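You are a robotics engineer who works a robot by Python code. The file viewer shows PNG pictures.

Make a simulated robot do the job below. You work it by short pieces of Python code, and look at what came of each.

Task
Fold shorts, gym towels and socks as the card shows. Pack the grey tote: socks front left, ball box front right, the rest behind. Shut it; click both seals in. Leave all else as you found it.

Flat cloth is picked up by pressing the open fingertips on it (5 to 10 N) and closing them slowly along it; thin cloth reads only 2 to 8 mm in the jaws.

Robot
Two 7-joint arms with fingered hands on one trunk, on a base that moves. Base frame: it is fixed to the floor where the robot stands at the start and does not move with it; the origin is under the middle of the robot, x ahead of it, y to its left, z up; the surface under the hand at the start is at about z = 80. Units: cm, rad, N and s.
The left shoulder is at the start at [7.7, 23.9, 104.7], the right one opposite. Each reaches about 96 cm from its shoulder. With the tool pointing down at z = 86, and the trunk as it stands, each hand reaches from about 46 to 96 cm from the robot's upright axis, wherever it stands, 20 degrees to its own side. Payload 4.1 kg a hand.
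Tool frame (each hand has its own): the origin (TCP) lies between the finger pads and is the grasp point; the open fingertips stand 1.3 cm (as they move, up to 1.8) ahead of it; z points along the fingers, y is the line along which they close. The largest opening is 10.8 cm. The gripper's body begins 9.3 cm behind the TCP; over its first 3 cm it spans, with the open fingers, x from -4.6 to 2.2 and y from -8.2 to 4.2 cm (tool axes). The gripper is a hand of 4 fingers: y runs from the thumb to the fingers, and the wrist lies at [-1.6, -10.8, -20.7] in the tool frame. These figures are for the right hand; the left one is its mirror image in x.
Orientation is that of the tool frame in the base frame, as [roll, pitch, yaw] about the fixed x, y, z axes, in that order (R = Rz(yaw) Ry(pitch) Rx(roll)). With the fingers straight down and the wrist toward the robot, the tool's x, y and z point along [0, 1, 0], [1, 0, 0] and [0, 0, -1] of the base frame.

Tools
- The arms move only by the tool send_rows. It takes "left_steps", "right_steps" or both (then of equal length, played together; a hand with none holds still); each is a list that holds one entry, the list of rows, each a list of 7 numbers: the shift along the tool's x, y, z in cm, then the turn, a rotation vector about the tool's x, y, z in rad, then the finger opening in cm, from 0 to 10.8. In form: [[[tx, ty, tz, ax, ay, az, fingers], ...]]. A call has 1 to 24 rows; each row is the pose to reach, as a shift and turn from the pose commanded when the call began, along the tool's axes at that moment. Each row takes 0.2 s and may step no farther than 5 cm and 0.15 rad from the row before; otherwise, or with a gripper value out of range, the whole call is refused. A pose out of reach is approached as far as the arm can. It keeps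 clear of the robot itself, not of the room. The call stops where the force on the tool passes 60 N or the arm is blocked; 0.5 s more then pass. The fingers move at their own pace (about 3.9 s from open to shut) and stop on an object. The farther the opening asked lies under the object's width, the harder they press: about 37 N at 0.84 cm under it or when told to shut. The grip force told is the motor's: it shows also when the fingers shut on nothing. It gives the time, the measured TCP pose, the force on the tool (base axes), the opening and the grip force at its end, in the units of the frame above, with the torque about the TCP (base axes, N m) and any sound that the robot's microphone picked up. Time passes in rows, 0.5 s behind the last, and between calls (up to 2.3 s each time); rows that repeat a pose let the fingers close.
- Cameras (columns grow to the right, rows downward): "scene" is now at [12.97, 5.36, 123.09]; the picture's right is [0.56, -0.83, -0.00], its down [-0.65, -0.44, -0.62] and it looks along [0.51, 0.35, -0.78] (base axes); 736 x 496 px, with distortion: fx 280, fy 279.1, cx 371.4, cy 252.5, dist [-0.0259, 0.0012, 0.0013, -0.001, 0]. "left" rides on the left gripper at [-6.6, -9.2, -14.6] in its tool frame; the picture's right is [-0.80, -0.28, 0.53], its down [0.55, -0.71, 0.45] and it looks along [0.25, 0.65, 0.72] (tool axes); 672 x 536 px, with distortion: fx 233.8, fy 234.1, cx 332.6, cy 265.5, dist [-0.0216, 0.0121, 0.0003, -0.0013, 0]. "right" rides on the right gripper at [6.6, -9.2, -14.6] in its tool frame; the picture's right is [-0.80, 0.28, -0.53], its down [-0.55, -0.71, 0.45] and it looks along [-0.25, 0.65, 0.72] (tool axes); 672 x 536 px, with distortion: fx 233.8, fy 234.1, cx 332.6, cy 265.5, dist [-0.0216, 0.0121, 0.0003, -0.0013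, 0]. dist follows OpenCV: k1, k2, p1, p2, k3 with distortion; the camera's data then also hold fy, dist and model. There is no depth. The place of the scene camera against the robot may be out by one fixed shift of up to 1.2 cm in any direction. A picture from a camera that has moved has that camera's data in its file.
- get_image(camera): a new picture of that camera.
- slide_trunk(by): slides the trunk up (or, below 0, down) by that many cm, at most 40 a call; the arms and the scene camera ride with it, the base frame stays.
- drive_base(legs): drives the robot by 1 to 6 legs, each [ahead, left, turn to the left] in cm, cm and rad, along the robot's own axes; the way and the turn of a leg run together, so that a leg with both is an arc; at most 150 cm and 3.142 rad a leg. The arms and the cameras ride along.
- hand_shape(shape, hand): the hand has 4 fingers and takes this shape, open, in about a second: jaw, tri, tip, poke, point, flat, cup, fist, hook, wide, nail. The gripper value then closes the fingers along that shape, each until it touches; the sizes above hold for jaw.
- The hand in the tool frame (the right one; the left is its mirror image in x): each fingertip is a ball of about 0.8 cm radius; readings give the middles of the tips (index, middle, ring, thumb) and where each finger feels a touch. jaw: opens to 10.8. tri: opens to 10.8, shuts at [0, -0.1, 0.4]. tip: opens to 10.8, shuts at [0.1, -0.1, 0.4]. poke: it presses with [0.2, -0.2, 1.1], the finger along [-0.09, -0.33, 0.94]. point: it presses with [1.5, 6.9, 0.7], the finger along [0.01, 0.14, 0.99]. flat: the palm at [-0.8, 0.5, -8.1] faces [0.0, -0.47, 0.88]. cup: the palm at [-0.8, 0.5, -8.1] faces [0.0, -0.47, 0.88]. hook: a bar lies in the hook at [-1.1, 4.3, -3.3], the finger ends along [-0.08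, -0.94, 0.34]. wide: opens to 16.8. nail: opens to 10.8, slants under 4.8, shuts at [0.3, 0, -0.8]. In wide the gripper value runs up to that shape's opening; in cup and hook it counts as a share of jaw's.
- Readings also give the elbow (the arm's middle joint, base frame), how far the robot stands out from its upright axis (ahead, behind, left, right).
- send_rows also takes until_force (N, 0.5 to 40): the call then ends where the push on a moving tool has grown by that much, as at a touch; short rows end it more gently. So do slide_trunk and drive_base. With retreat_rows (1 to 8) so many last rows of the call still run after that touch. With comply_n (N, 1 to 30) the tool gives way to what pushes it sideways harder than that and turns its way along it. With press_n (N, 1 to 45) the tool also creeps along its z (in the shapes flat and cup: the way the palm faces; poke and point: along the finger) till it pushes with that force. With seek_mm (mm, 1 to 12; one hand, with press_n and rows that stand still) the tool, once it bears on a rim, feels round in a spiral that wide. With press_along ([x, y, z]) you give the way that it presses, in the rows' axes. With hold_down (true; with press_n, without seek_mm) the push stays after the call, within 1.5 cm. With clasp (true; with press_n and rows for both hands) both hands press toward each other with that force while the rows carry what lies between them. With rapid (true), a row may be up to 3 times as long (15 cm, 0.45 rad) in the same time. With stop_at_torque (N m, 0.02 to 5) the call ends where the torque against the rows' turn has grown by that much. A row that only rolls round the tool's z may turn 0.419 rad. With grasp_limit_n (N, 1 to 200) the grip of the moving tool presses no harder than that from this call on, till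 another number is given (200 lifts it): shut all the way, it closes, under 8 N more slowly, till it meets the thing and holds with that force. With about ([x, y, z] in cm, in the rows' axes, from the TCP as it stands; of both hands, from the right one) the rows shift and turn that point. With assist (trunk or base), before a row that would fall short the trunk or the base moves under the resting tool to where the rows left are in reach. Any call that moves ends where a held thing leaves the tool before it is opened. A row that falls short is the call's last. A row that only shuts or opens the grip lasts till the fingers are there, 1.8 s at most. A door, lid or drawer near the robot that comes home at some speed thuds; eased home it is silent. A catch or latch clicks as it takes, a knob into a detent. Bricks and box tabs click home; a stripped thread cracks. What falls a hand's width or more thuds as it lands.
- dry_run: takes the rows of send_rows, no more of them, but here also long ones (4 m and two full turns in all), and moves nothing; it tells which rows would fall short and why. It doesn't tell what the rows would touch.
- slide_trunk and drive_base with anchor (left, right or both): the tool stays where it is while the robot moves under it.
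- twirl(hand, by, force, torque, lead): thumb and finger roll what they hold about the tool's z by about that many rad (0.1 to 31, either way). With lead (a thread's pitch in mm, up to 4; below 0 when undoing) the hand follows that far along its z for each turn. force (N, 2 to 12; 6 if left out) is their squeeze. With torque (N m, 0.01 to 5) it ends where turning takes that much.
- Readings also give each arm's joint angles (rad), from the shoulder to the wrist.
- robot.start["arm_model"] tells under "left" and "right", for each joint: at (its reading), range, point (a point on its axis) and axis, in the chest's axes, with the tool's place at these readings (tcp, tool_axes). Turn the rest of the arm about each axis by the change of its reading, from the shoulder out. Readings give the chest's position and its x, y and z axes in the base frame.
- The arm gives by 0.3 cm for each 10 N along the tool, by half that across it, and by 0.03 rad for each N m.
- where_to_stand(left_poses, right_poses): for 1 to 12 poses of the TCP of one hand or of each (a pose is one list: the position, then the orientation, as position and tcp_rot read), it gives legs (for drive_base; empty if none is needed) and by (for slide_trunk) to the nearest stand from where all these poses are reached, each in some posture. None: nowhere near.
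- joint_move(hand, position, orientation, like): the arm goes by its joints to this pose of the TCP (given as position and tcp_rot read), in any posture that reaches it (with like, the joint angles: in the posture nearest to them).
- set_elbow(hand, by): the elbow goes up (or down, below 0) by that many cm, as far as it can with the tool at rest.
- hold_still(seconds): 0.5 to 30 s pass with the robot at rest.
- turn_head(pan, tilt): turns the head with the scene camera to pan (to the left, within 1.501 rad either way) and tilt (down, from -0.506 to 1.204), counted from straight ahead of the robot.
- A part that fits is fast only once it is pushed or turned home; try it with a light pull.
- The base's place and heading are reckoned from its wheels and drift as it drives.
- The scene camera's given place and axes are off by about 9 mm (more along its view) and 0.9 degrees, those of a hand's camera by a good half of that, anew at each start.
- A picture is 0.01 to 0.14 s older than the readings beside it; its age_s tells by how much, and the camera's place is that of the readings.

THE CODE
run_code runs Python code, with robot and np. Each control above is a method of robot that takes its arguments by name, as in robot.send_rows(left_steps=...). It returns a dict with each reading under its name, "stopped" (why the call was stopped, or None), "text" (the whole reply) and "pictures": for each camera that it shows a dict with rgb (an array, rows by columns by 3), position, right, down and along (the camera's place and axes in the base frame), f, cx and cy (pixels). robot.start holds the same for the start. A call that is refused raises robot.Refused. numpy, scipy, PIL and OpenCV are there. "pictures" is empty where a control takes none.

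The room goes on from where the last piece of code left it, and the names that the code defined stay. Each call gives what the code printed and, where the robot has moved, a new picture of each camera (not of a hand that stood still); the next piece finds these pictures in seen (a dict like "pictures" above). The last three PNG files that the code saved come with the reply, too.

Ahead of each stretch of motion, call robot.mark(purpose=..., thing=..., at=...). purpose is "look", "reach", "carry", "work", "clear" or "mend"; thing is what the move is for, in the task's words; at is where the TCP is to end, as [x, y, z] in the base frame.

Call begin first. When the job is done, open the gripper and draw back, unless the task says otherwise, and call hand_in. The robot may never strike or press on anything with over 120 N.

Request:
begin()

```text
The code runs in /workdir/runs/start0.
time_s: 0.0
left_position: [49.23, 46.16, 101.57]
left_tcp_rot: [-3.14, 0.002, 1.571]
left_ft_force: [0.0, 0.0, 0.0]
left_wrist_torque: [0.0, 0.0, 0.0]
left_opening: 10.76
left_gripper_force: 0.1
left_shape: jaw
left_fingertips: [[-0.9, 6.19, 0.37], [1.03, 6.22, 0.37], [2.72, 6.21, 0.0], [0.75, -6.15, 0.23]]
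left_joint angles: [0.3, 1.389, 0.367, 2.267, 1.405, -1.705, 0.698]
left_elbow: [15.4, 61.3, 100.5]
right_position: [56.2, -0.84, 106.81]
right_tcp_rot: [-3.14, 0.002, 1.571]
right_ft_force: [0.0, 0.0, 0.0]
right_wrist_torque: [0.0, 0.0, 0.0]
right_opening: 10.79
right_gripper_force: 0.0
right_shape: jaw
right_fingertips: [[0.91, 6.07, 0.41], [-1.01, 6.23, 0.41], [-2.74, 6.17, 0.0], [-0.7, -6.11, 0.19]]
right_joint angles: [1.81, 0.791, -1.045, 1.735, -1.803, 1.709, -1.847]
right_elbow: [42.8, -35.1, 121.3]
trunk travel left (down, up): [-55.3, 38.7]
robot x, y, heading: [0.11, 0.19, 0.001]
stands out: [64.0, 29.0, 69.0, 42.0]
chest position: [0.36, 0.17, 104.61]
chest axes: [[1.0, 0.0, -0.0035], [0.0, 1.0, -0.0017], [0.0035, 0.0017, 1.0]]
head pan, tilt: [0.6, 0.895]
at 0 s; pictures: scene, right, left
```

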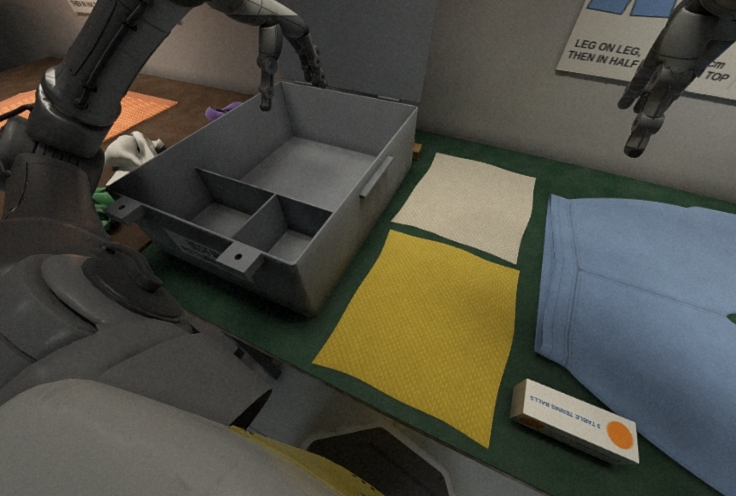

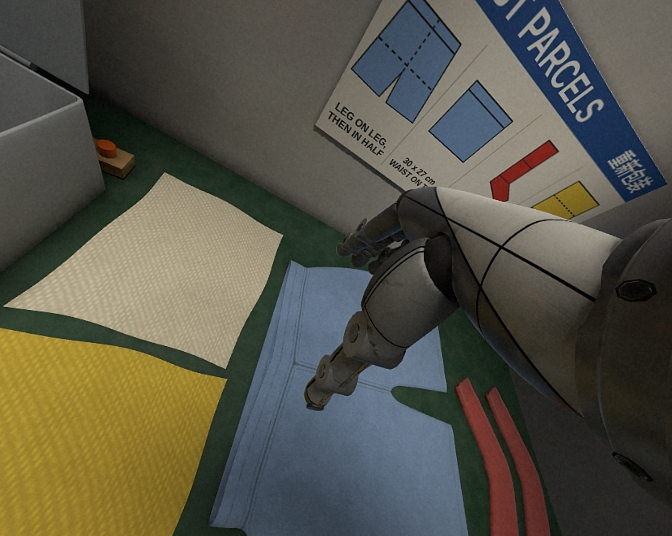

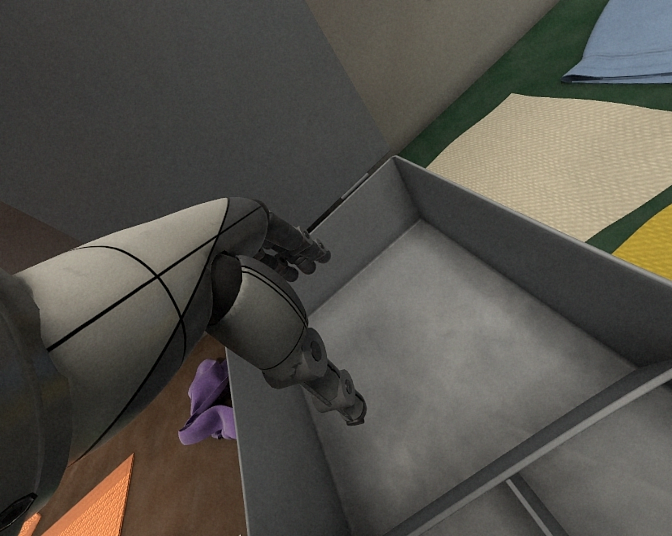

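```python
import numpy as np, cv2, json
from PIL import Image
st=robot.start
print(st.keys())
for k,v in st['pictures'].items():
    print(k,{a:(b if a!='rgb' else b.shape) for a,b in v.items()})
print(st['arm_model'])
print(st['text'])
import os; print(os.getcwd(), os.listdir('.'))
```

```text
dict_keys(['stopped', 'text', 'time_s', 'left_position', 'left_tcp_rot', 'left_ft_force', 'left_wrist_torque', 'left_opening', 'left_gripper_force', 'left_shape', 'left_fingertips', 'left_joint angles', 'left_elbow', 'right_position', 'right_tcp_rot', 'right_ft_force', 'right_wrist_torque', 'right_opening', 'right_gripper_force', 'right_shape', 'right_fingertips', 'right_joint angles', 'right_elbow', 'trunk travel left (down, up)', 'robot x, y, heading', 'stands out', 'chest position', 'chest axes', 'head pan, tilt', 'pictures', 'arm_model'])
scene {'position': array([ 12.97,   5.36, 123.09]), 'right': array([ 5.643e-01, -8.255e-01, -6.000e-04]), 'down': array([-0.6463, -0.4414, -0.6224]), 'along': array([ 0.5136,  0.3516, -0.7827]), 'f': 280.0, 'cx': 371.4, 'cy': 252.5, 'fy': 279.1, 'dist': array([-0.0259,  0.0012,  0.0013, -0.001 ,  0.    ]), 'model': 'radial', 'age_s': 0.034, 'rgb': (496, 736, 3)}
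right {'position': array([ 47.03,   5.76, 121.42]), 'right': array([ 0.2838, -0.7974,  0.5326]), 'down': array([-0.7065, -0.5494, -0.446 ]), 'along': array([ 0.6483, -0.2498, -0.7193]), 'f': 233.8, 'cx': 332.6, 'cy': 265.5, 'fy': 234.1, 'dist': array([-0.0216,  0.0121,  0.0003, -0.0013,  0.    ]), 'model': 'radial', 'age_s': 0.029, 'rgb': (536, 672, 3)}
left {'position': array([ 40.18,  39.59, 116.21]), 'right': array([-0.2843, -0.798 , -0.5314]), 'down': array([-0.7063,  0.5491, -0.4468]), 'along': array([ 0.6484,  0.2483, -0.7197]), 'f': 233.8, 'cx': 332.6, 'cy': 265.5, 'fy': 234.1, 'dist': array([-0.0216,  0.0121,  0.0003, -0.0013,  0.    ]), 'model': 'radial', 'age_s': 0.038, 'rgb': (536, 672, 3)}
{'left': {'at': [0.30072, 1.38946, 0.366, 2.26683, 1.40569, -1.70554, 0.69726], 'range': [[-1.15192, 2.96706], [-0.40143, 2.56563], [-2.56563, 2.56563], [0.03491, 2.51327], [-2.86234, 2.86234], [-2.00713, 2.00713], [-3.00197, 3.00197]], 'point': [[6.64, 16.39, 0.08], [7.28, 23.72, 0.19], [8.86, 34.95, -1.63], [15.06, 61.11, -3.97], [22.52, 56.72, 2.85], [37.58, 47.39, 18.11], [40.91, 47.4, 13.74]], 'axis': [[0.001, -0.9548, -0.2971], [0.9541, -0.088, 0.2862], [-0.1377, -0.9777, 0.1584], [0.5897, -0.2094, -0.78], [-0.5224, 0.6377, -0.5661], [-0.5106, -0.7657, -0.3912], [-0.6065, -0.0018, 0.7951]], 'slides': [False, False, False, False, False, False, False], 'tcp': [48.52, 45.82, -2.52], 'tool_axes': [[0.0, 1.0, 0.0023], [1.0, -0.0001, 0.0059], [0.0059, 0.0023, -1.0]]}, 'right': {'at': [1.81078, 0.79011, -1.04475, 1.73556, -1.80205, 1.70885, -1.84638], 'range': [[-1.15192, 2.96706], [-0.40143, 2.56563], [-2.56563, 2.56563], [0.03491, 2.51327], [-2.86234, 2.86234], [-2.00713, 2.00713], [-3.00197, 3.00197]], 'point': [[6.64, -16.74, 0.03], [8.74, -23.31, 2.59], [18.57, -27.77,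 6.52], [42.37, -35.34, 16.74], [46.56, -26.02, 20.88], [44.51, -2.85, 23.25], [47.85, -2.84, 18.87]], 'axis': [[-0.001, -0.9558, 0.2939], [0.2409, -0.2855, -0.9276], [0.8558, -0.3884, 0.3418], [-0.4382, -0.193, 0.8779], [0.131, 0.9526, 0.2748], [-0.7651, 0.2734, -0.583], [0.6064, 0.0015, -0.7952]], 'slides': [False, False, False, False, False, False, False], 'tcp': [55.45, -1.19, 2.62], 'tool_axes': [[0.0001, 1.0, 0.002], [1.0, -0.0002, 0.0057], [0.0057, 0.002, -1.0]]}}
time_s: 0.0
left_position: [49.23, 46.16, 101.57]
left_tcp_rot: [-3.14, 0.002, 1.571]
left_ft_force: [0.0, 0.0, 0.0]
left_wrist_torque: [0.0, 0.0, 0.0]
left_opening: 10.76
left_gripper_force: 0.1
left_shape: jaw
left_fingertips: [[-0.9, 6.19, 0.37], [1.03, 6.22, 0.37], [2.72, 6.21, 0.0], [0.75, -6.15, 0.23]]
left_joint angles: [0.3, 1.389, 0.367, 2.267, 1.405, -1.705, 0.698]
left_elbow: [15.4, 61.3, 100.5]
right_position: [56.2, -0.84, 106.81]
right_tcp_rot: [-3.14, 0.002, 1.571]
right_ft_force: [0.0, 0.0, 0.0]
right_wrist_torque: [0.0, 0.0, 0.0]
right_opening: 10.79
right_gripper_force: 0.0
right_shape: jaw
right_fingertips: [[0.91, 6.07, 0.41], [-1.01, 6.23, 0.41], [-2.74, 6.17, 0.0], [-0.7, -6.11, 0.19]]
right_joint angles: [1.81, 0.791, -1.045, 1.735, -1.803, 1.709, -1.847]
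right_elbow: [42.8, -35.1, 121.3]
trunk travel left (down, up): [-55.3, 38.7]
robot x, y, heading: [0.11, 0.19, 0.001]
stands out: [64.0, 29.0, 69.0, 42.0]
chest position: [0.36, 0.17, 104.61]
chest axes: [[1.0, 0.0, -0.0035], [0.0, 1.0, -0.0017], [0.0035, 0.0017, 1.0]]
head pan, tilt: [0.6, 0.895]
/workdir/runs/start0 ['now.json', '.link', '.new', '.mark', '.shown', 'printed.txt', 'pics']
at 0 s; pictures: none, as the robot has not moved
```

```python
open('helpers.py','w').write('''
import numpy as np, cv2
from PIL import Image
from scipy.spatial.transform import Rotation as Rot
def K(c):
    return np.array([[c['f'],0,c['cx']],[0,c.get('fy',c['f']),c['cy']],[0,0,1.]])
def CR(c):
    return np.array([c['right'],c['down'],c['along']],float).T
def ray(c,uv):
    p=cv2.undistortPointsIter(np.array(uv,float).reshape(-1,1,2),K(c),np.array(c['dist'],float),None,None,(3,50,1e-9)).reshape(-1,2)
    d=np.c_[p,np.ones(len(p))]@CR(c).T
    return d/np.linalg.norm(d,axis=1)[:,None]
def onz(c,uv,z=80.):
    d=ray(c,uv); o=np.array(c['position'],float)
    t=(z-o[2])/d[:,2]
    return o+d*t[:,None]
def onplane(c,uv,p0,n):
    d=ray(c,uv); o=np.array(c['position'],float); n=np.array(n,float)
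    t=((np.array(p0)-o)@n)/(d@n)
    return o+d*t[:,None]
def proj(c,P):
    P=np.array(P,float).reshape(-1,3)
    Q=(P-np.array(c['position']))@CR(c)
    x=Q[:,0]/Q[:,2]; y=Q[:,1]/Q[:,2]
    k1,k2,p1,p2,k3=c['dist']
    r2=x*x+y*y; s=1+k1*r2+k2*r2**2+k3*r2**3
    xd=x*s+2*p1*x*y+p2*(r2+2*x*x); yd=y*s+p1*(r2+2*y*y)+2*p2*x*y
    uv=np.c_[c['f']*xd+c['cx'],c.get('fy',c['f'])*yd+c['cy']]
    uv[(Q[:,2]<=0)|(r2>6)]=-9999
    return uv
def tri(obs):
    A=np.zeros((3,3));b=np.zeros(3);L=[]
    for c,uv in obs:
        d=ray(c,uv)[0];o=np.array(c['position'],float);M=np.eye(3)-np.outer(d,d);A+=M;b+=M@o;L.append((M,o))
    p=np.linalg.solve(A,b)
    return p,[float(np.linalg.norm(M@(p-o))) for M,o in L]
def ortho(c,xr,yr,z=80.,s=10,grid=5,name=None):
    # top view: picture up = +x, picture left = +y
    xs=np.arange(xr[1],xr[0],-1/s); ys=np.arange(yr[1],yr[0],-1/s)
    Y,X=np.meshgrid(ys,xs)
    uv=proj(c,np.c_[X.ravel(),Y.ravel(),np.full(X.size,z)]).astype(np.float32)
    im=cv2.remap(np.ascontiguousarray(c['rgb']),uv[:,0].reshape(X.shape),uv[:,1].reshape(X.shape),cv2.INTER_CUBIC)
    im=(255*(im/255.)**0.75).astype(np.uint8)
    if grid:
        ov=im.copy()
        for x in range(int(np.ceil(xr[0]/grid))*grid,int(xr[1])+1,grid):
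            r=int(round((xr[1]-x)*s)); cv2.line(ov,(0,r),(im.shape[1],r),(255,255,255),1)
        for y in range(int(np.ceil(yr[0]/grid))*grid,int(yr[1])+1,grid):
            r=int(round((yr[1]-y)*s)); cv2.line(ov,(r,0),(r,im.shape[0]),(255,255,255),1)
        im=cv2.addWeighted(im,0.75,ov,0.25,0)
        for x in range(int(np.ceil(xr[0]/grid))*grid,int(xr[1])+1,grid):
            r=int(round((xr[1]-x)*s)); cv2.putText(im,str(x),(2,r-2),0,0.4,(255,255,0),1)
        for y in range(int(np.ceil(yr[0]/grid))*grid,int(yr[1])+1,grid):
            r=int(round((yr[1]-y)*s)); cv2.putText(im,str(y),(r+2,12),0,0.4,(255,255,0),1)
    if name: Image.fromarray(im).save(name)
    return im
def crop(c,box,s=4,name='crop.png',g=0.7,ticks=20):
    x0,y0,x1,y1=box
    im=cv2.resize(np.ascontiguousarray(c['rgb'][y0:y1,x0:x1]),None,fx=s,fy=s,interpolation=cv2.INTER_CUBIC)
    im=(255*(im/255.)**g).astype(np.uint8)
    if ticks:
        for x in range((x0//ticks+1)*ticks,x1,ticks):
            u=int((x-x0+.5)*s); cv2.line(im,(u,0),(u,8),(255,255,0),1); cv2.putText(im,str(x),(u-10,20),0,0.35,(255,255,0),1)
        for y in range((y0//ticks+1)*ticks,y1,ticks):
            u=int((y-y0+.5)*s); cv2.line(im,(0,u),(8,u),(255,255,0),1); cv2.putText(im,str(y),(10,u+4),0,0.35,(255,255,0),1)
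    if name: Image.fromarray(im).save(name)
    return im
''')
exec(open('helpers.py').read())
np.set_printoptions(precision=2,suppress=True,linewidth=160)
S0=st['pictures']['scene']; R0=st['pictures']['right']; L0=st['pictures']['left']
robot.mark(purpose='look',thing='card, shorts and socks',at=[56.2,-0.84,106.81])
r=robot.turn_head(pan=-0.35,tilt=0.75)
print(r['text'])
S1=robot.get_image(camera='scene')
print(S1.keys())
```

```text
time_s: 1.6
left_position: [49.19, 46.14, 101.54]
left_tcp_rot: [-3.14, 0.002, 1.571]
left_ft_force: [0.5, -0.1, -0.1]
left_wrist_torque: [-0.04, 0.09, 0.07]
left_opening: 10.76
left_gripper_force: 0.1
left_shape: jaw
left_fingertips: [[-0.9, 6.19, 0.37], [1.03, 6.22, 0.37], [2.72, 6.21, 0.0], [0.75, -6.15, 0.23]]
left_joint angles: [0.3, 1.389, 0.368, 2.267, 1.407, -1.707, 0.698]
left_elbow: [15.4, 61.3, 100.5]
right_position: [56.15, -0.84, 106.83]
right_tcp_rot: [-3.14, 0.002, 1.571]
right_ft_force: [0.0, -0.2, 0.1]
right_wrist_torque: [0.04, 0.04, 0.05]
right_opening: 10.79
right_gripper_force: 0.1
right_shape: jaw
right_fingertips: [[0.91, 6.07, 0.41], [-1.01, 6.23, 0.41], [-2.74, 6.17, 0.0], [-0.7, -6.11, 0.19]]
right_joint angles: [1.812, 0.791, -1.045, 1.735, -1.801, 1.71, -1.847]
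right_elbow: [42.8, -35.1, 121.3]
trunk travel left (down, up): [-55.3, 38.7]
robot x, y, heading: [0.11, 0.19, 0.001]
stands out: [64.0, 29.0, 69.0, 42.0]
chest position: [0.36, 0.17, 104.61]
chest axes: [[1.0, 0.0, -0.0035], [0.0, 1.0, -0.0016], [0.0035, 0.0016, 1.0]]
head pan, tilt: [-0.349, 0.75]
dict_keys(['stopped', 'text', 'taken', 'pictures'])
at 2 s; pictures: scene
```

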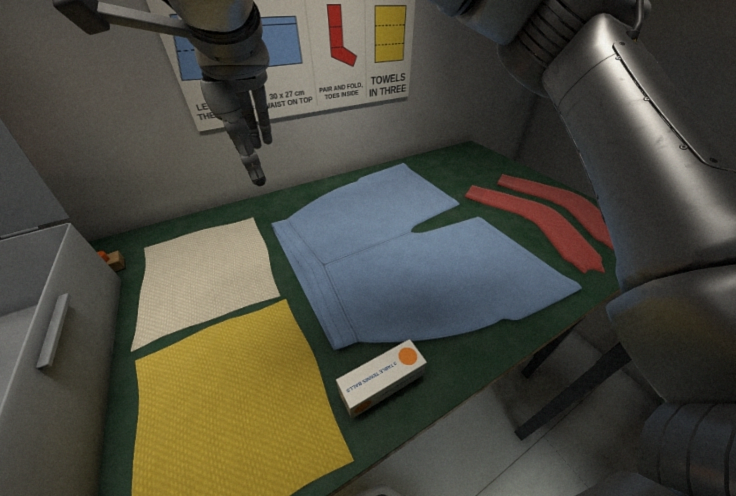

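```python
S1=S1['pictures']['scene']
print(S1['position'],S1['along'])
a=ortho(S1,(15,100),(-85,45),s=9,name='o1.png')
a=ortho(S0,(15,100),(-30,100),s=9,name='o0.png')
c1=crop(S1,(160,0,430,140),s=4,name=None)
c2=crop(R0,(300,0,672,240),s=3,name=None)
im=np.zeros((c1.shape[0]+c2.shape[0],max(c1.shape[1],c2.shape[1]),3),np.uint8)
im[:c1.shape[0],:c1.shape[1]]=c1; im[c1.shape[0]:,:c2.shape[1]]=c2
Image.fromarray(im).save('card.png')
```

```text
[ 14.93  -3.25 124.5 ] [ 0.69 -0.25 -0.68]
at 2 s; pictures: o1.png, o0.png, card.png
```

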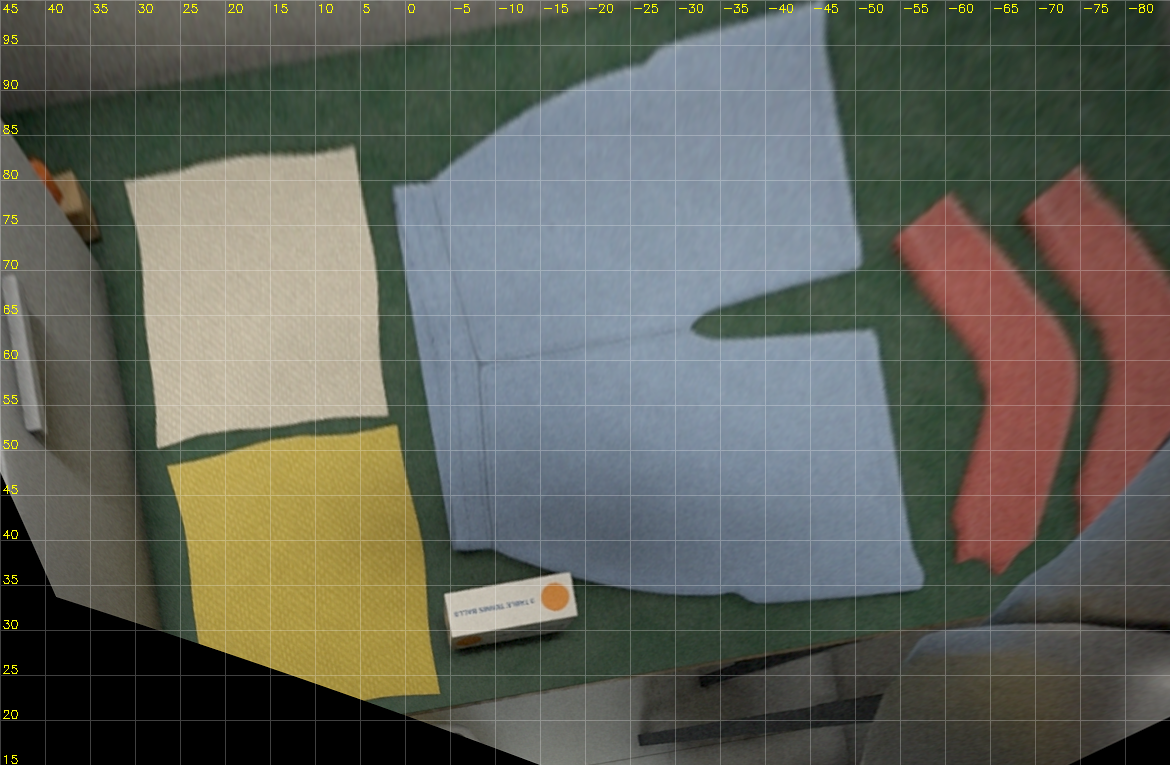

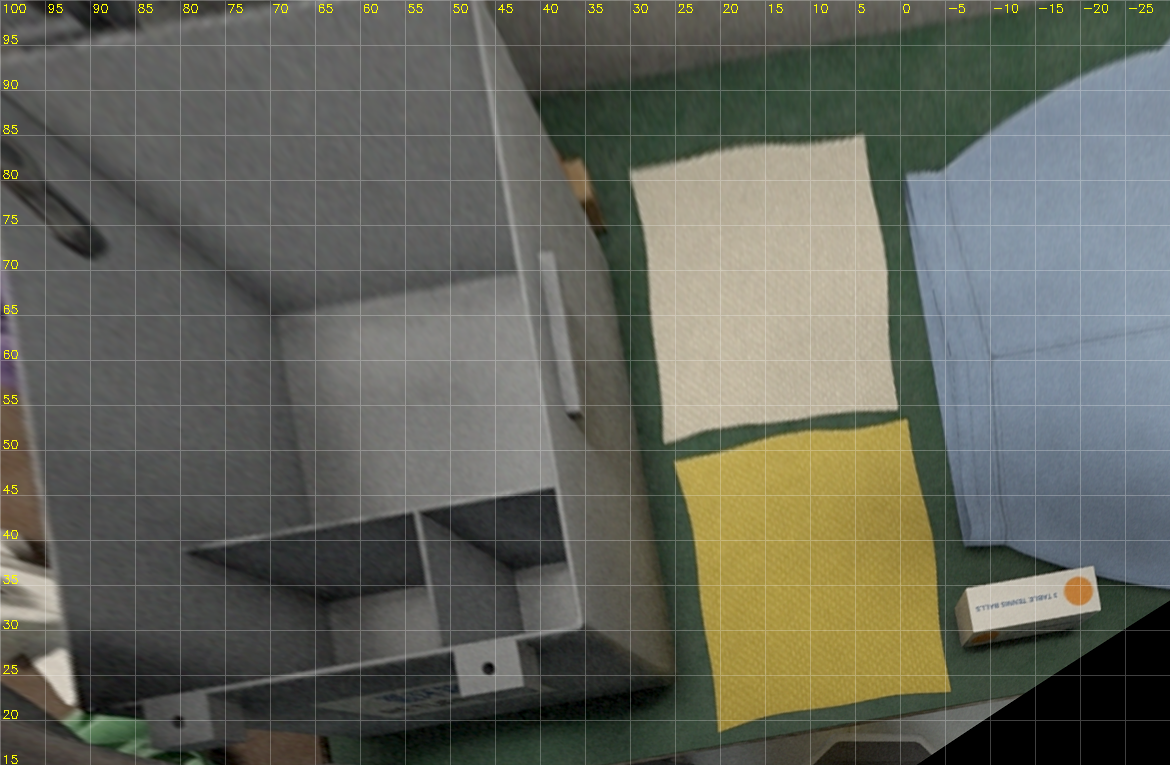

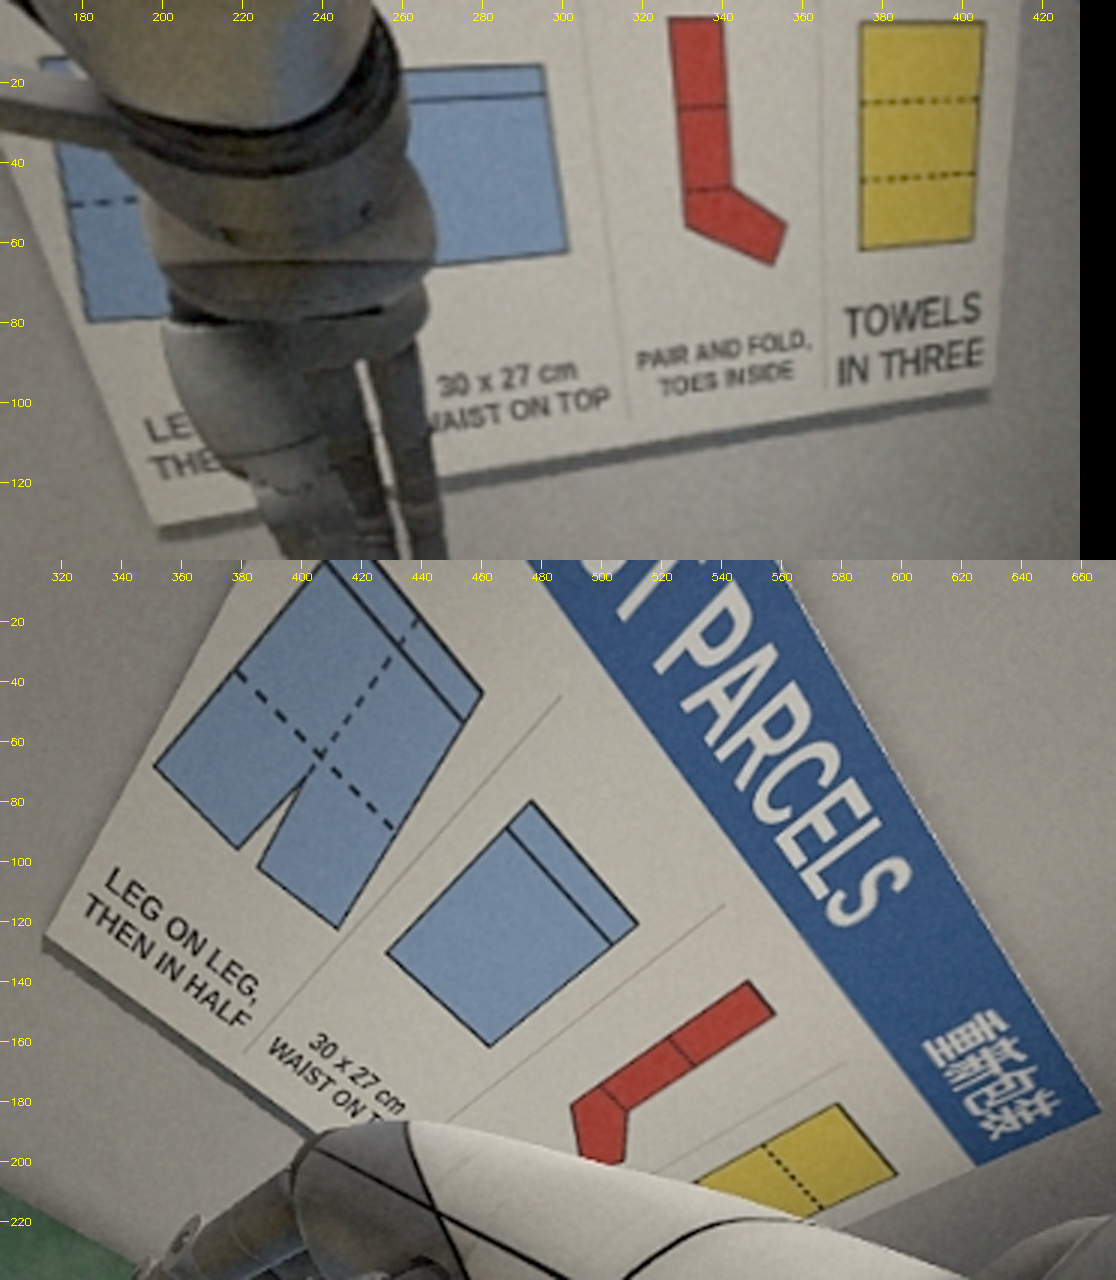

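```python
def shot(cam='scene'):
    return robot.get_image(camera=cam)['pictures'][cam]
robot.mark(purpose='look',thing='grey tote, its lid and the seals',at=[49.2,46.1,101.5])
r=robot.turn_head(pan=0.65,tilt=0.35)
S2=shot()
crop(S2,(0,0,736,496),s=2,name='s2.png',ticks=50)
crop(R0,(0,60,200,260),s=5,name='c.png')
```

```text
at 3 s; pictures: scene, s2.png, c.png
```

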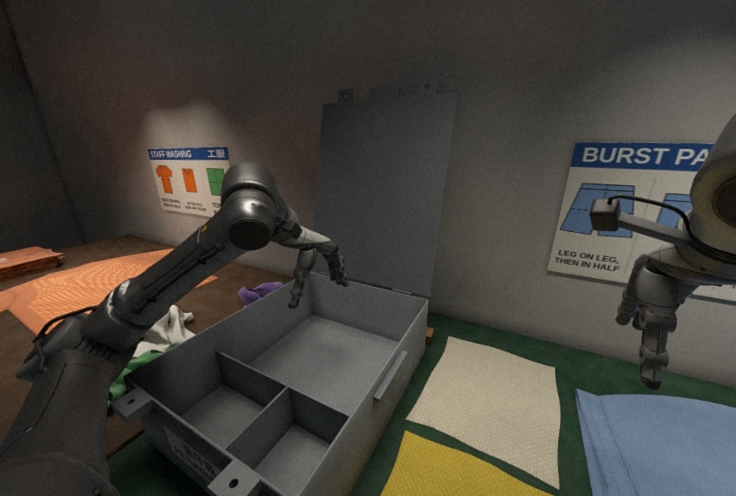

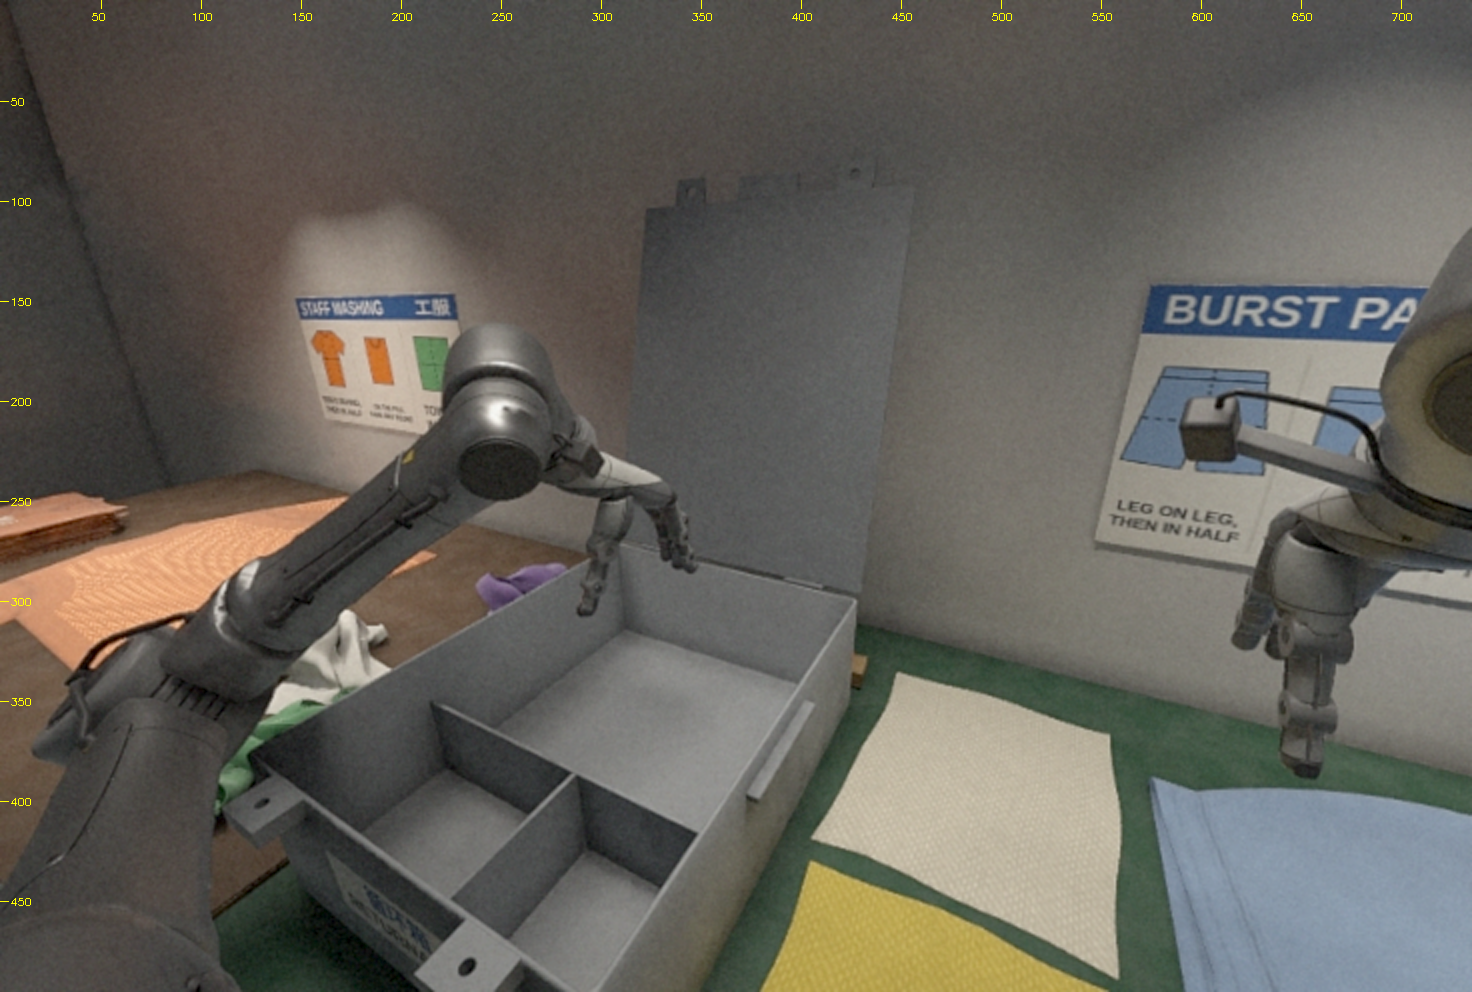

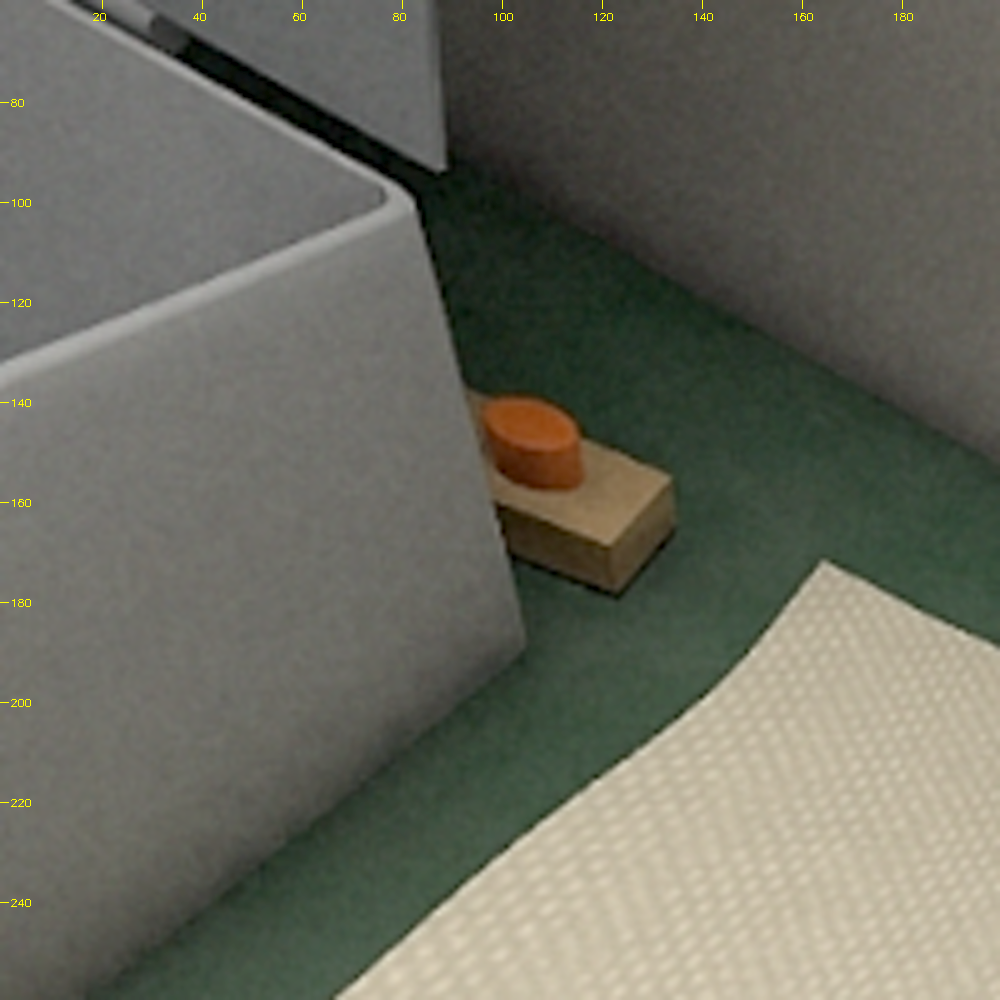

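```python
crop(S0,(90,60,440,330),s=4,name='a.png',g=0.55)
crop(S2,(100,250,460,496),s=4,name='b.png',g=0.55)
crop(L0,(200,60,672,536),s=3,name='c.png',g=0.6)
```

```text
at 3 s; pictures: a.png, b.png, c.png
```

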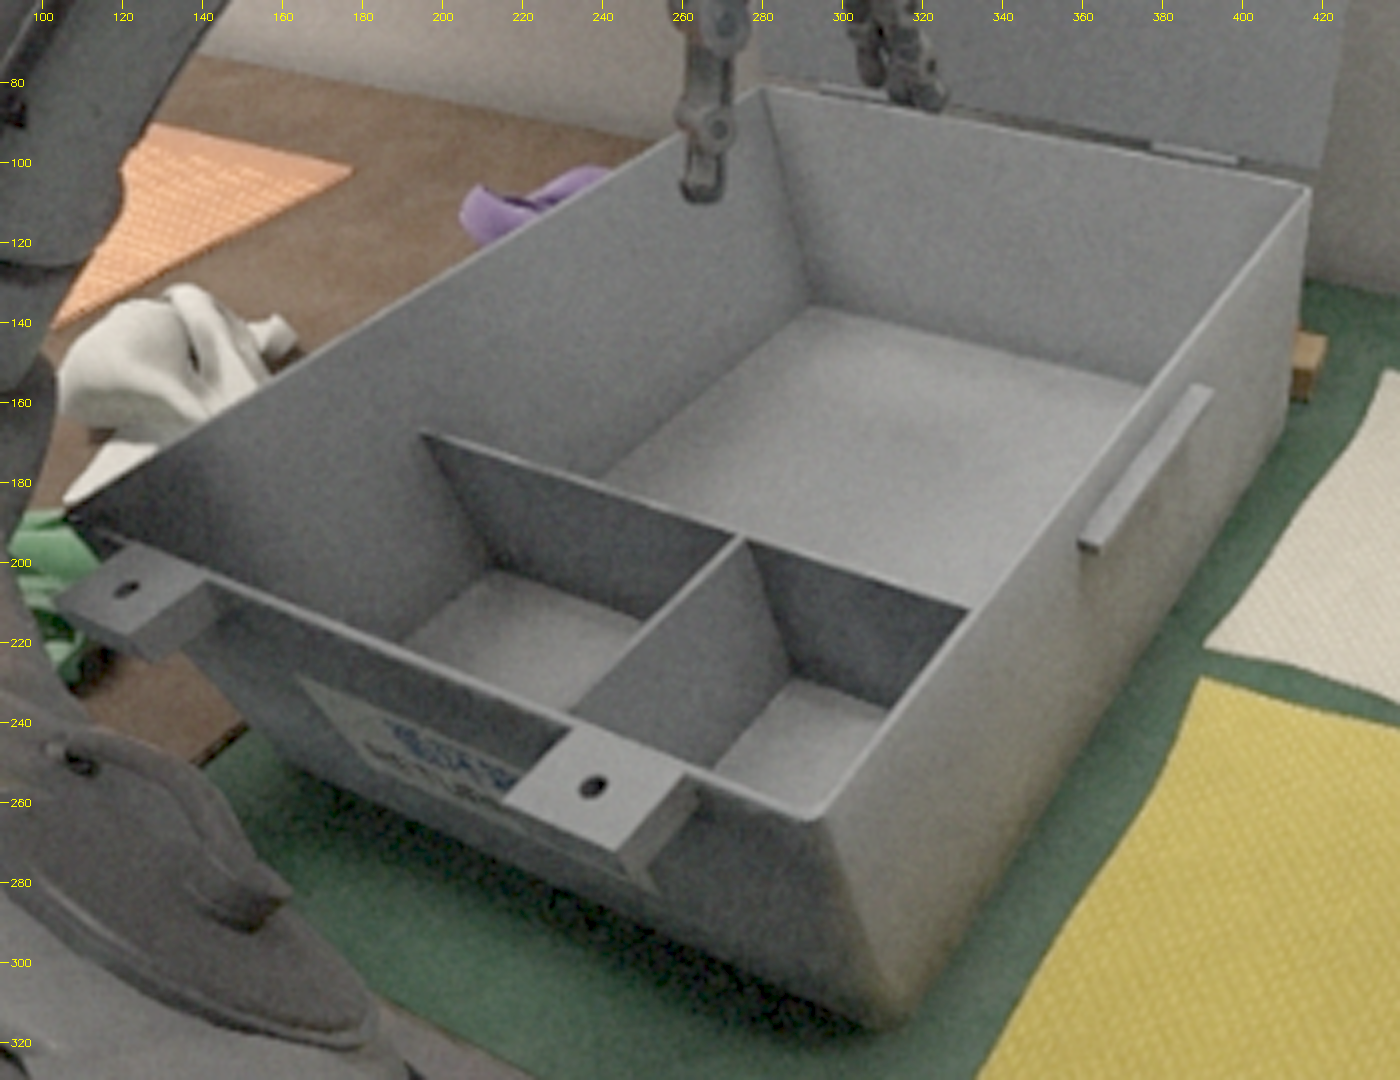

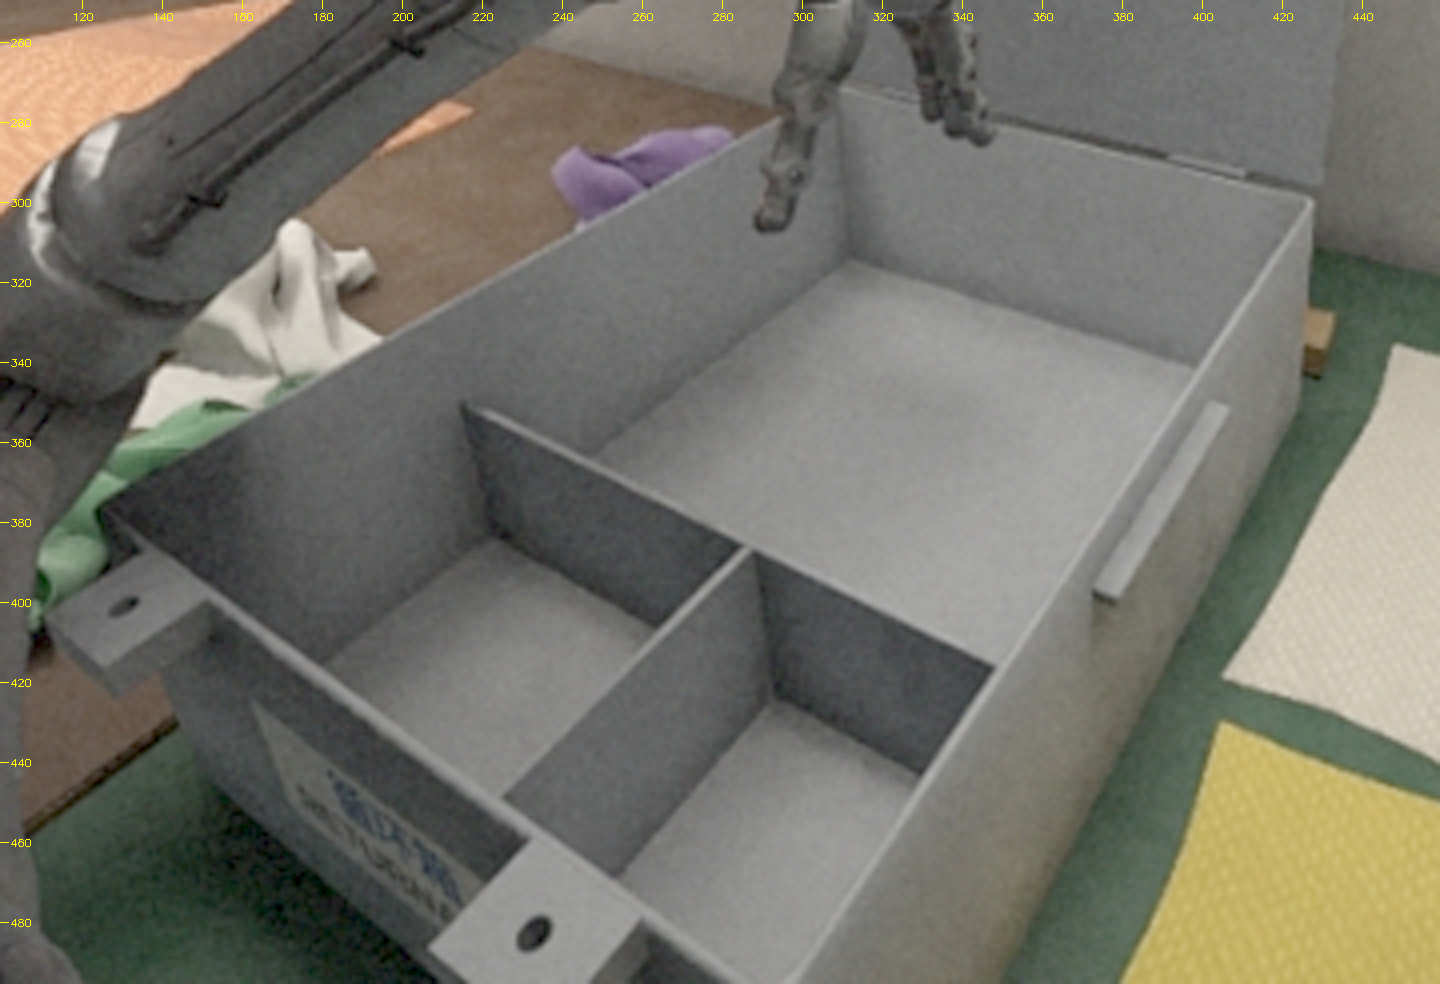

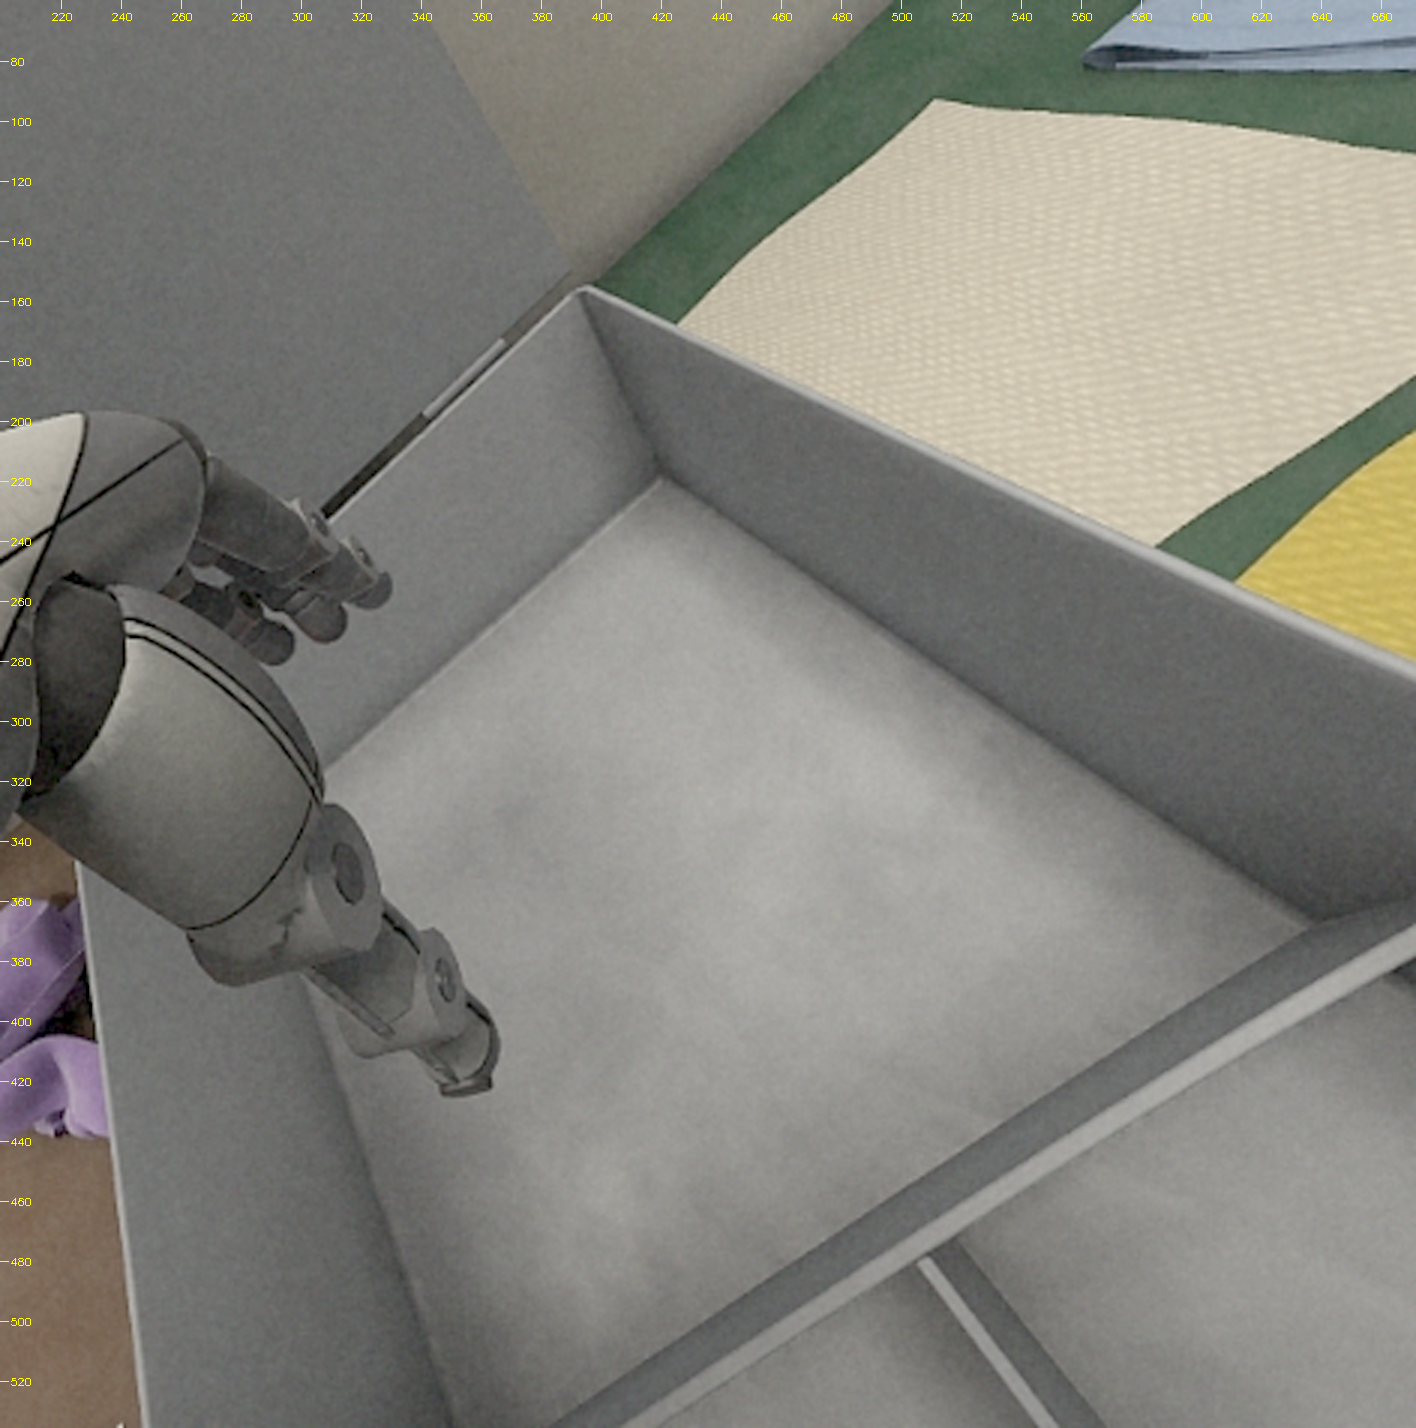

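```python
from scipy.optimize import least_squares
def sub(c,uv,w=3):
    g=cv2.cvtColor(np.ascontiguousarray(c['rgb']),cv2.COLOR_RGB2GRAY).astype(np.float32)
    p=np.array(uv,np.float32).reshape(-1,1,2)
    cv2.cornerSubPix(g,p,(w,w),(-1,-1),(3,40,0.01))
    return p.reshape(2)
cams={'S0':(S0,'scene'),'S1':(S1,'scene'),'S2':(S2,'scene'),'R0':(R0,'right'),'L0':(L0,'left')}
obs={
'wNL':{'S0':(390.3,221),'S1':(131,350),'S2':(405.3,418.8),'R0':(3,305)},
'wFL':{'S0':(436,152.3),'S1':(146,247),'S2':(448,335.5),'R0':(164,171.6)},
'wFR':{'S0':(535,177),'S1':(253,217),'S2':(554.5,367),'R0':(282,234),'L0':(510.8,92.5)},
'wNR':{'S0':(517,264),'S1':(279,295),'S2':(559,489),'R0':(227,368)},
'yFL':{'S0':(389.8,228.8),'S1':(135,359),'S2':(404.5,429.8)},
'yFR':{'S0':(519,270),'S1':(286,299),'R0':(226,378)},
'yNR':{'S0':(489,448),'S1':(353,461)},
'sWF':{'S0':(552,194),'S1':(272,222),'S2':(575,388),'R0':(290,260)},
'sWN':{'S0':(535,351),'S1':(335,349),'R0':(209,526)},
'sFi':{'S1':(458,203),'R0':(446,391)},
'sNi':{'S1':(476,217),'R0':(453,424)},
}
for k,v in obs.items():
    for c in v:
        q=sub(cams[c][0],v[c]); 
        if np.linalg.norm(q-v[c])<2: v[c]=tuple(q)
flat=list(obs)
obs.update({
'tRR':{'S0':(416.5,106.5),'S2':(427.5,299.8),'L0':(394.8,154.8),'R0':(81,98.5),'S1':(70,223)},
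'tT':{'S0':(275,194),'S2':(287.5,386.5),'L0':(505.5,477.5)},
'hR':{'S0':(399,99.5),'S2':(410.8,292.8),'L0':(366.8,173.2),'R0':(35,66)},
'hR2':{'S0':(377.5,96.5),'S2':(391.5,288.5),'L0':(341.5,198.2)},
'holeR':{'S0':(238,256.3),'S2':(233,482.8)},
'holeL':{'S0':(121.3,206.5),'S2':(130.5,400.8)},
})
def Rof(rpy): return Rot.from_euler('xyz',rpy).as_matrix()
RL=Rof(st['left_tcp_rot']); PL=np.array(st['left_position']); RR=Rof(st['right_tcp_rot']); PR=np.array(st['right_position'])
tipsL=PL+np.array(st['left_fingertips'])@RL.T; tipsR=PR+np.array(st['right_fingertips'])@RR.T
print(proj(L0,tipsL),proj(R0,tipsR),proj(S0,tipsL),proj(S0,tipsR),proj(S1,tipsR),proj(S2,tipsR),proj(S2,tipsL),sep='\n')
def mk(c,pts,box,s=6):
    im=crop(c,box,s=s,name=None,g=0.55)
    for u in proj(c,pts):
        cv2.circle(im,(int((u[0]-box[0]+.5)*s),int((u[1]-box[1]+.5)*s)),3,(255,0,0),-1)
    return im
def tile(ims,name,cols=3):
    h=max(i.shape[0] for i in ims); w=max(i.shape[1] for i in ims); n=len(ims); rows=(n+cols-1)//cols
    o=np.zeros((rows*h,cols*w,3),np.uint8)
    for k,i in enumerate(ims): o[(k//cols)*h:(k//cols)*h+i.shape[0],(k%cols)*w:(k%cols)*w+i.shape[1]]=i
    Image.fromarray(o).save(name)
tile([mk(R0,tipsR,(320,220,400,300)),mk(R0,tipsR,(280,350,360,430)),mk(S0,tipsR,(595,85,675,165)),mk(S1,tipsR,(215,115,295,195)),mk(S0,tipsL,(250,45,330,125)),mk(S2,tipsL,(275,240,355,320))],'a.png')
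```

```text
[[323.32 255.54]
 [307.52 266.54]
 [291.85 274.47]
 [352.4  404.72]]
[[341.65 255.59]
 [357.66 265.54]
 [373.75 273.82]
 [313.41 401.64]]
[[324.39  88.9 ]
 [316.89  86.64]
 [310.04  82.75]
 [269.56 110.37]]
[[610.71 110.96]
 [626.69 114.58]
 [643.64 115.46]
 [617.32 154.33]]
[[249.17 149.12]
 [261.61 146.98]
 [272.09 143.08]
 [265.19 181.6 ]]
[[611.15 318.06]
 [628.01 322.05]
 [645.   323.97]
 [635.27 372.53]]
[[345.29 282.93]
 [338.96 280.57]
 [333.41 277.15]
 [295.21 303.04]]
at 3 s; pictures: a.png
```

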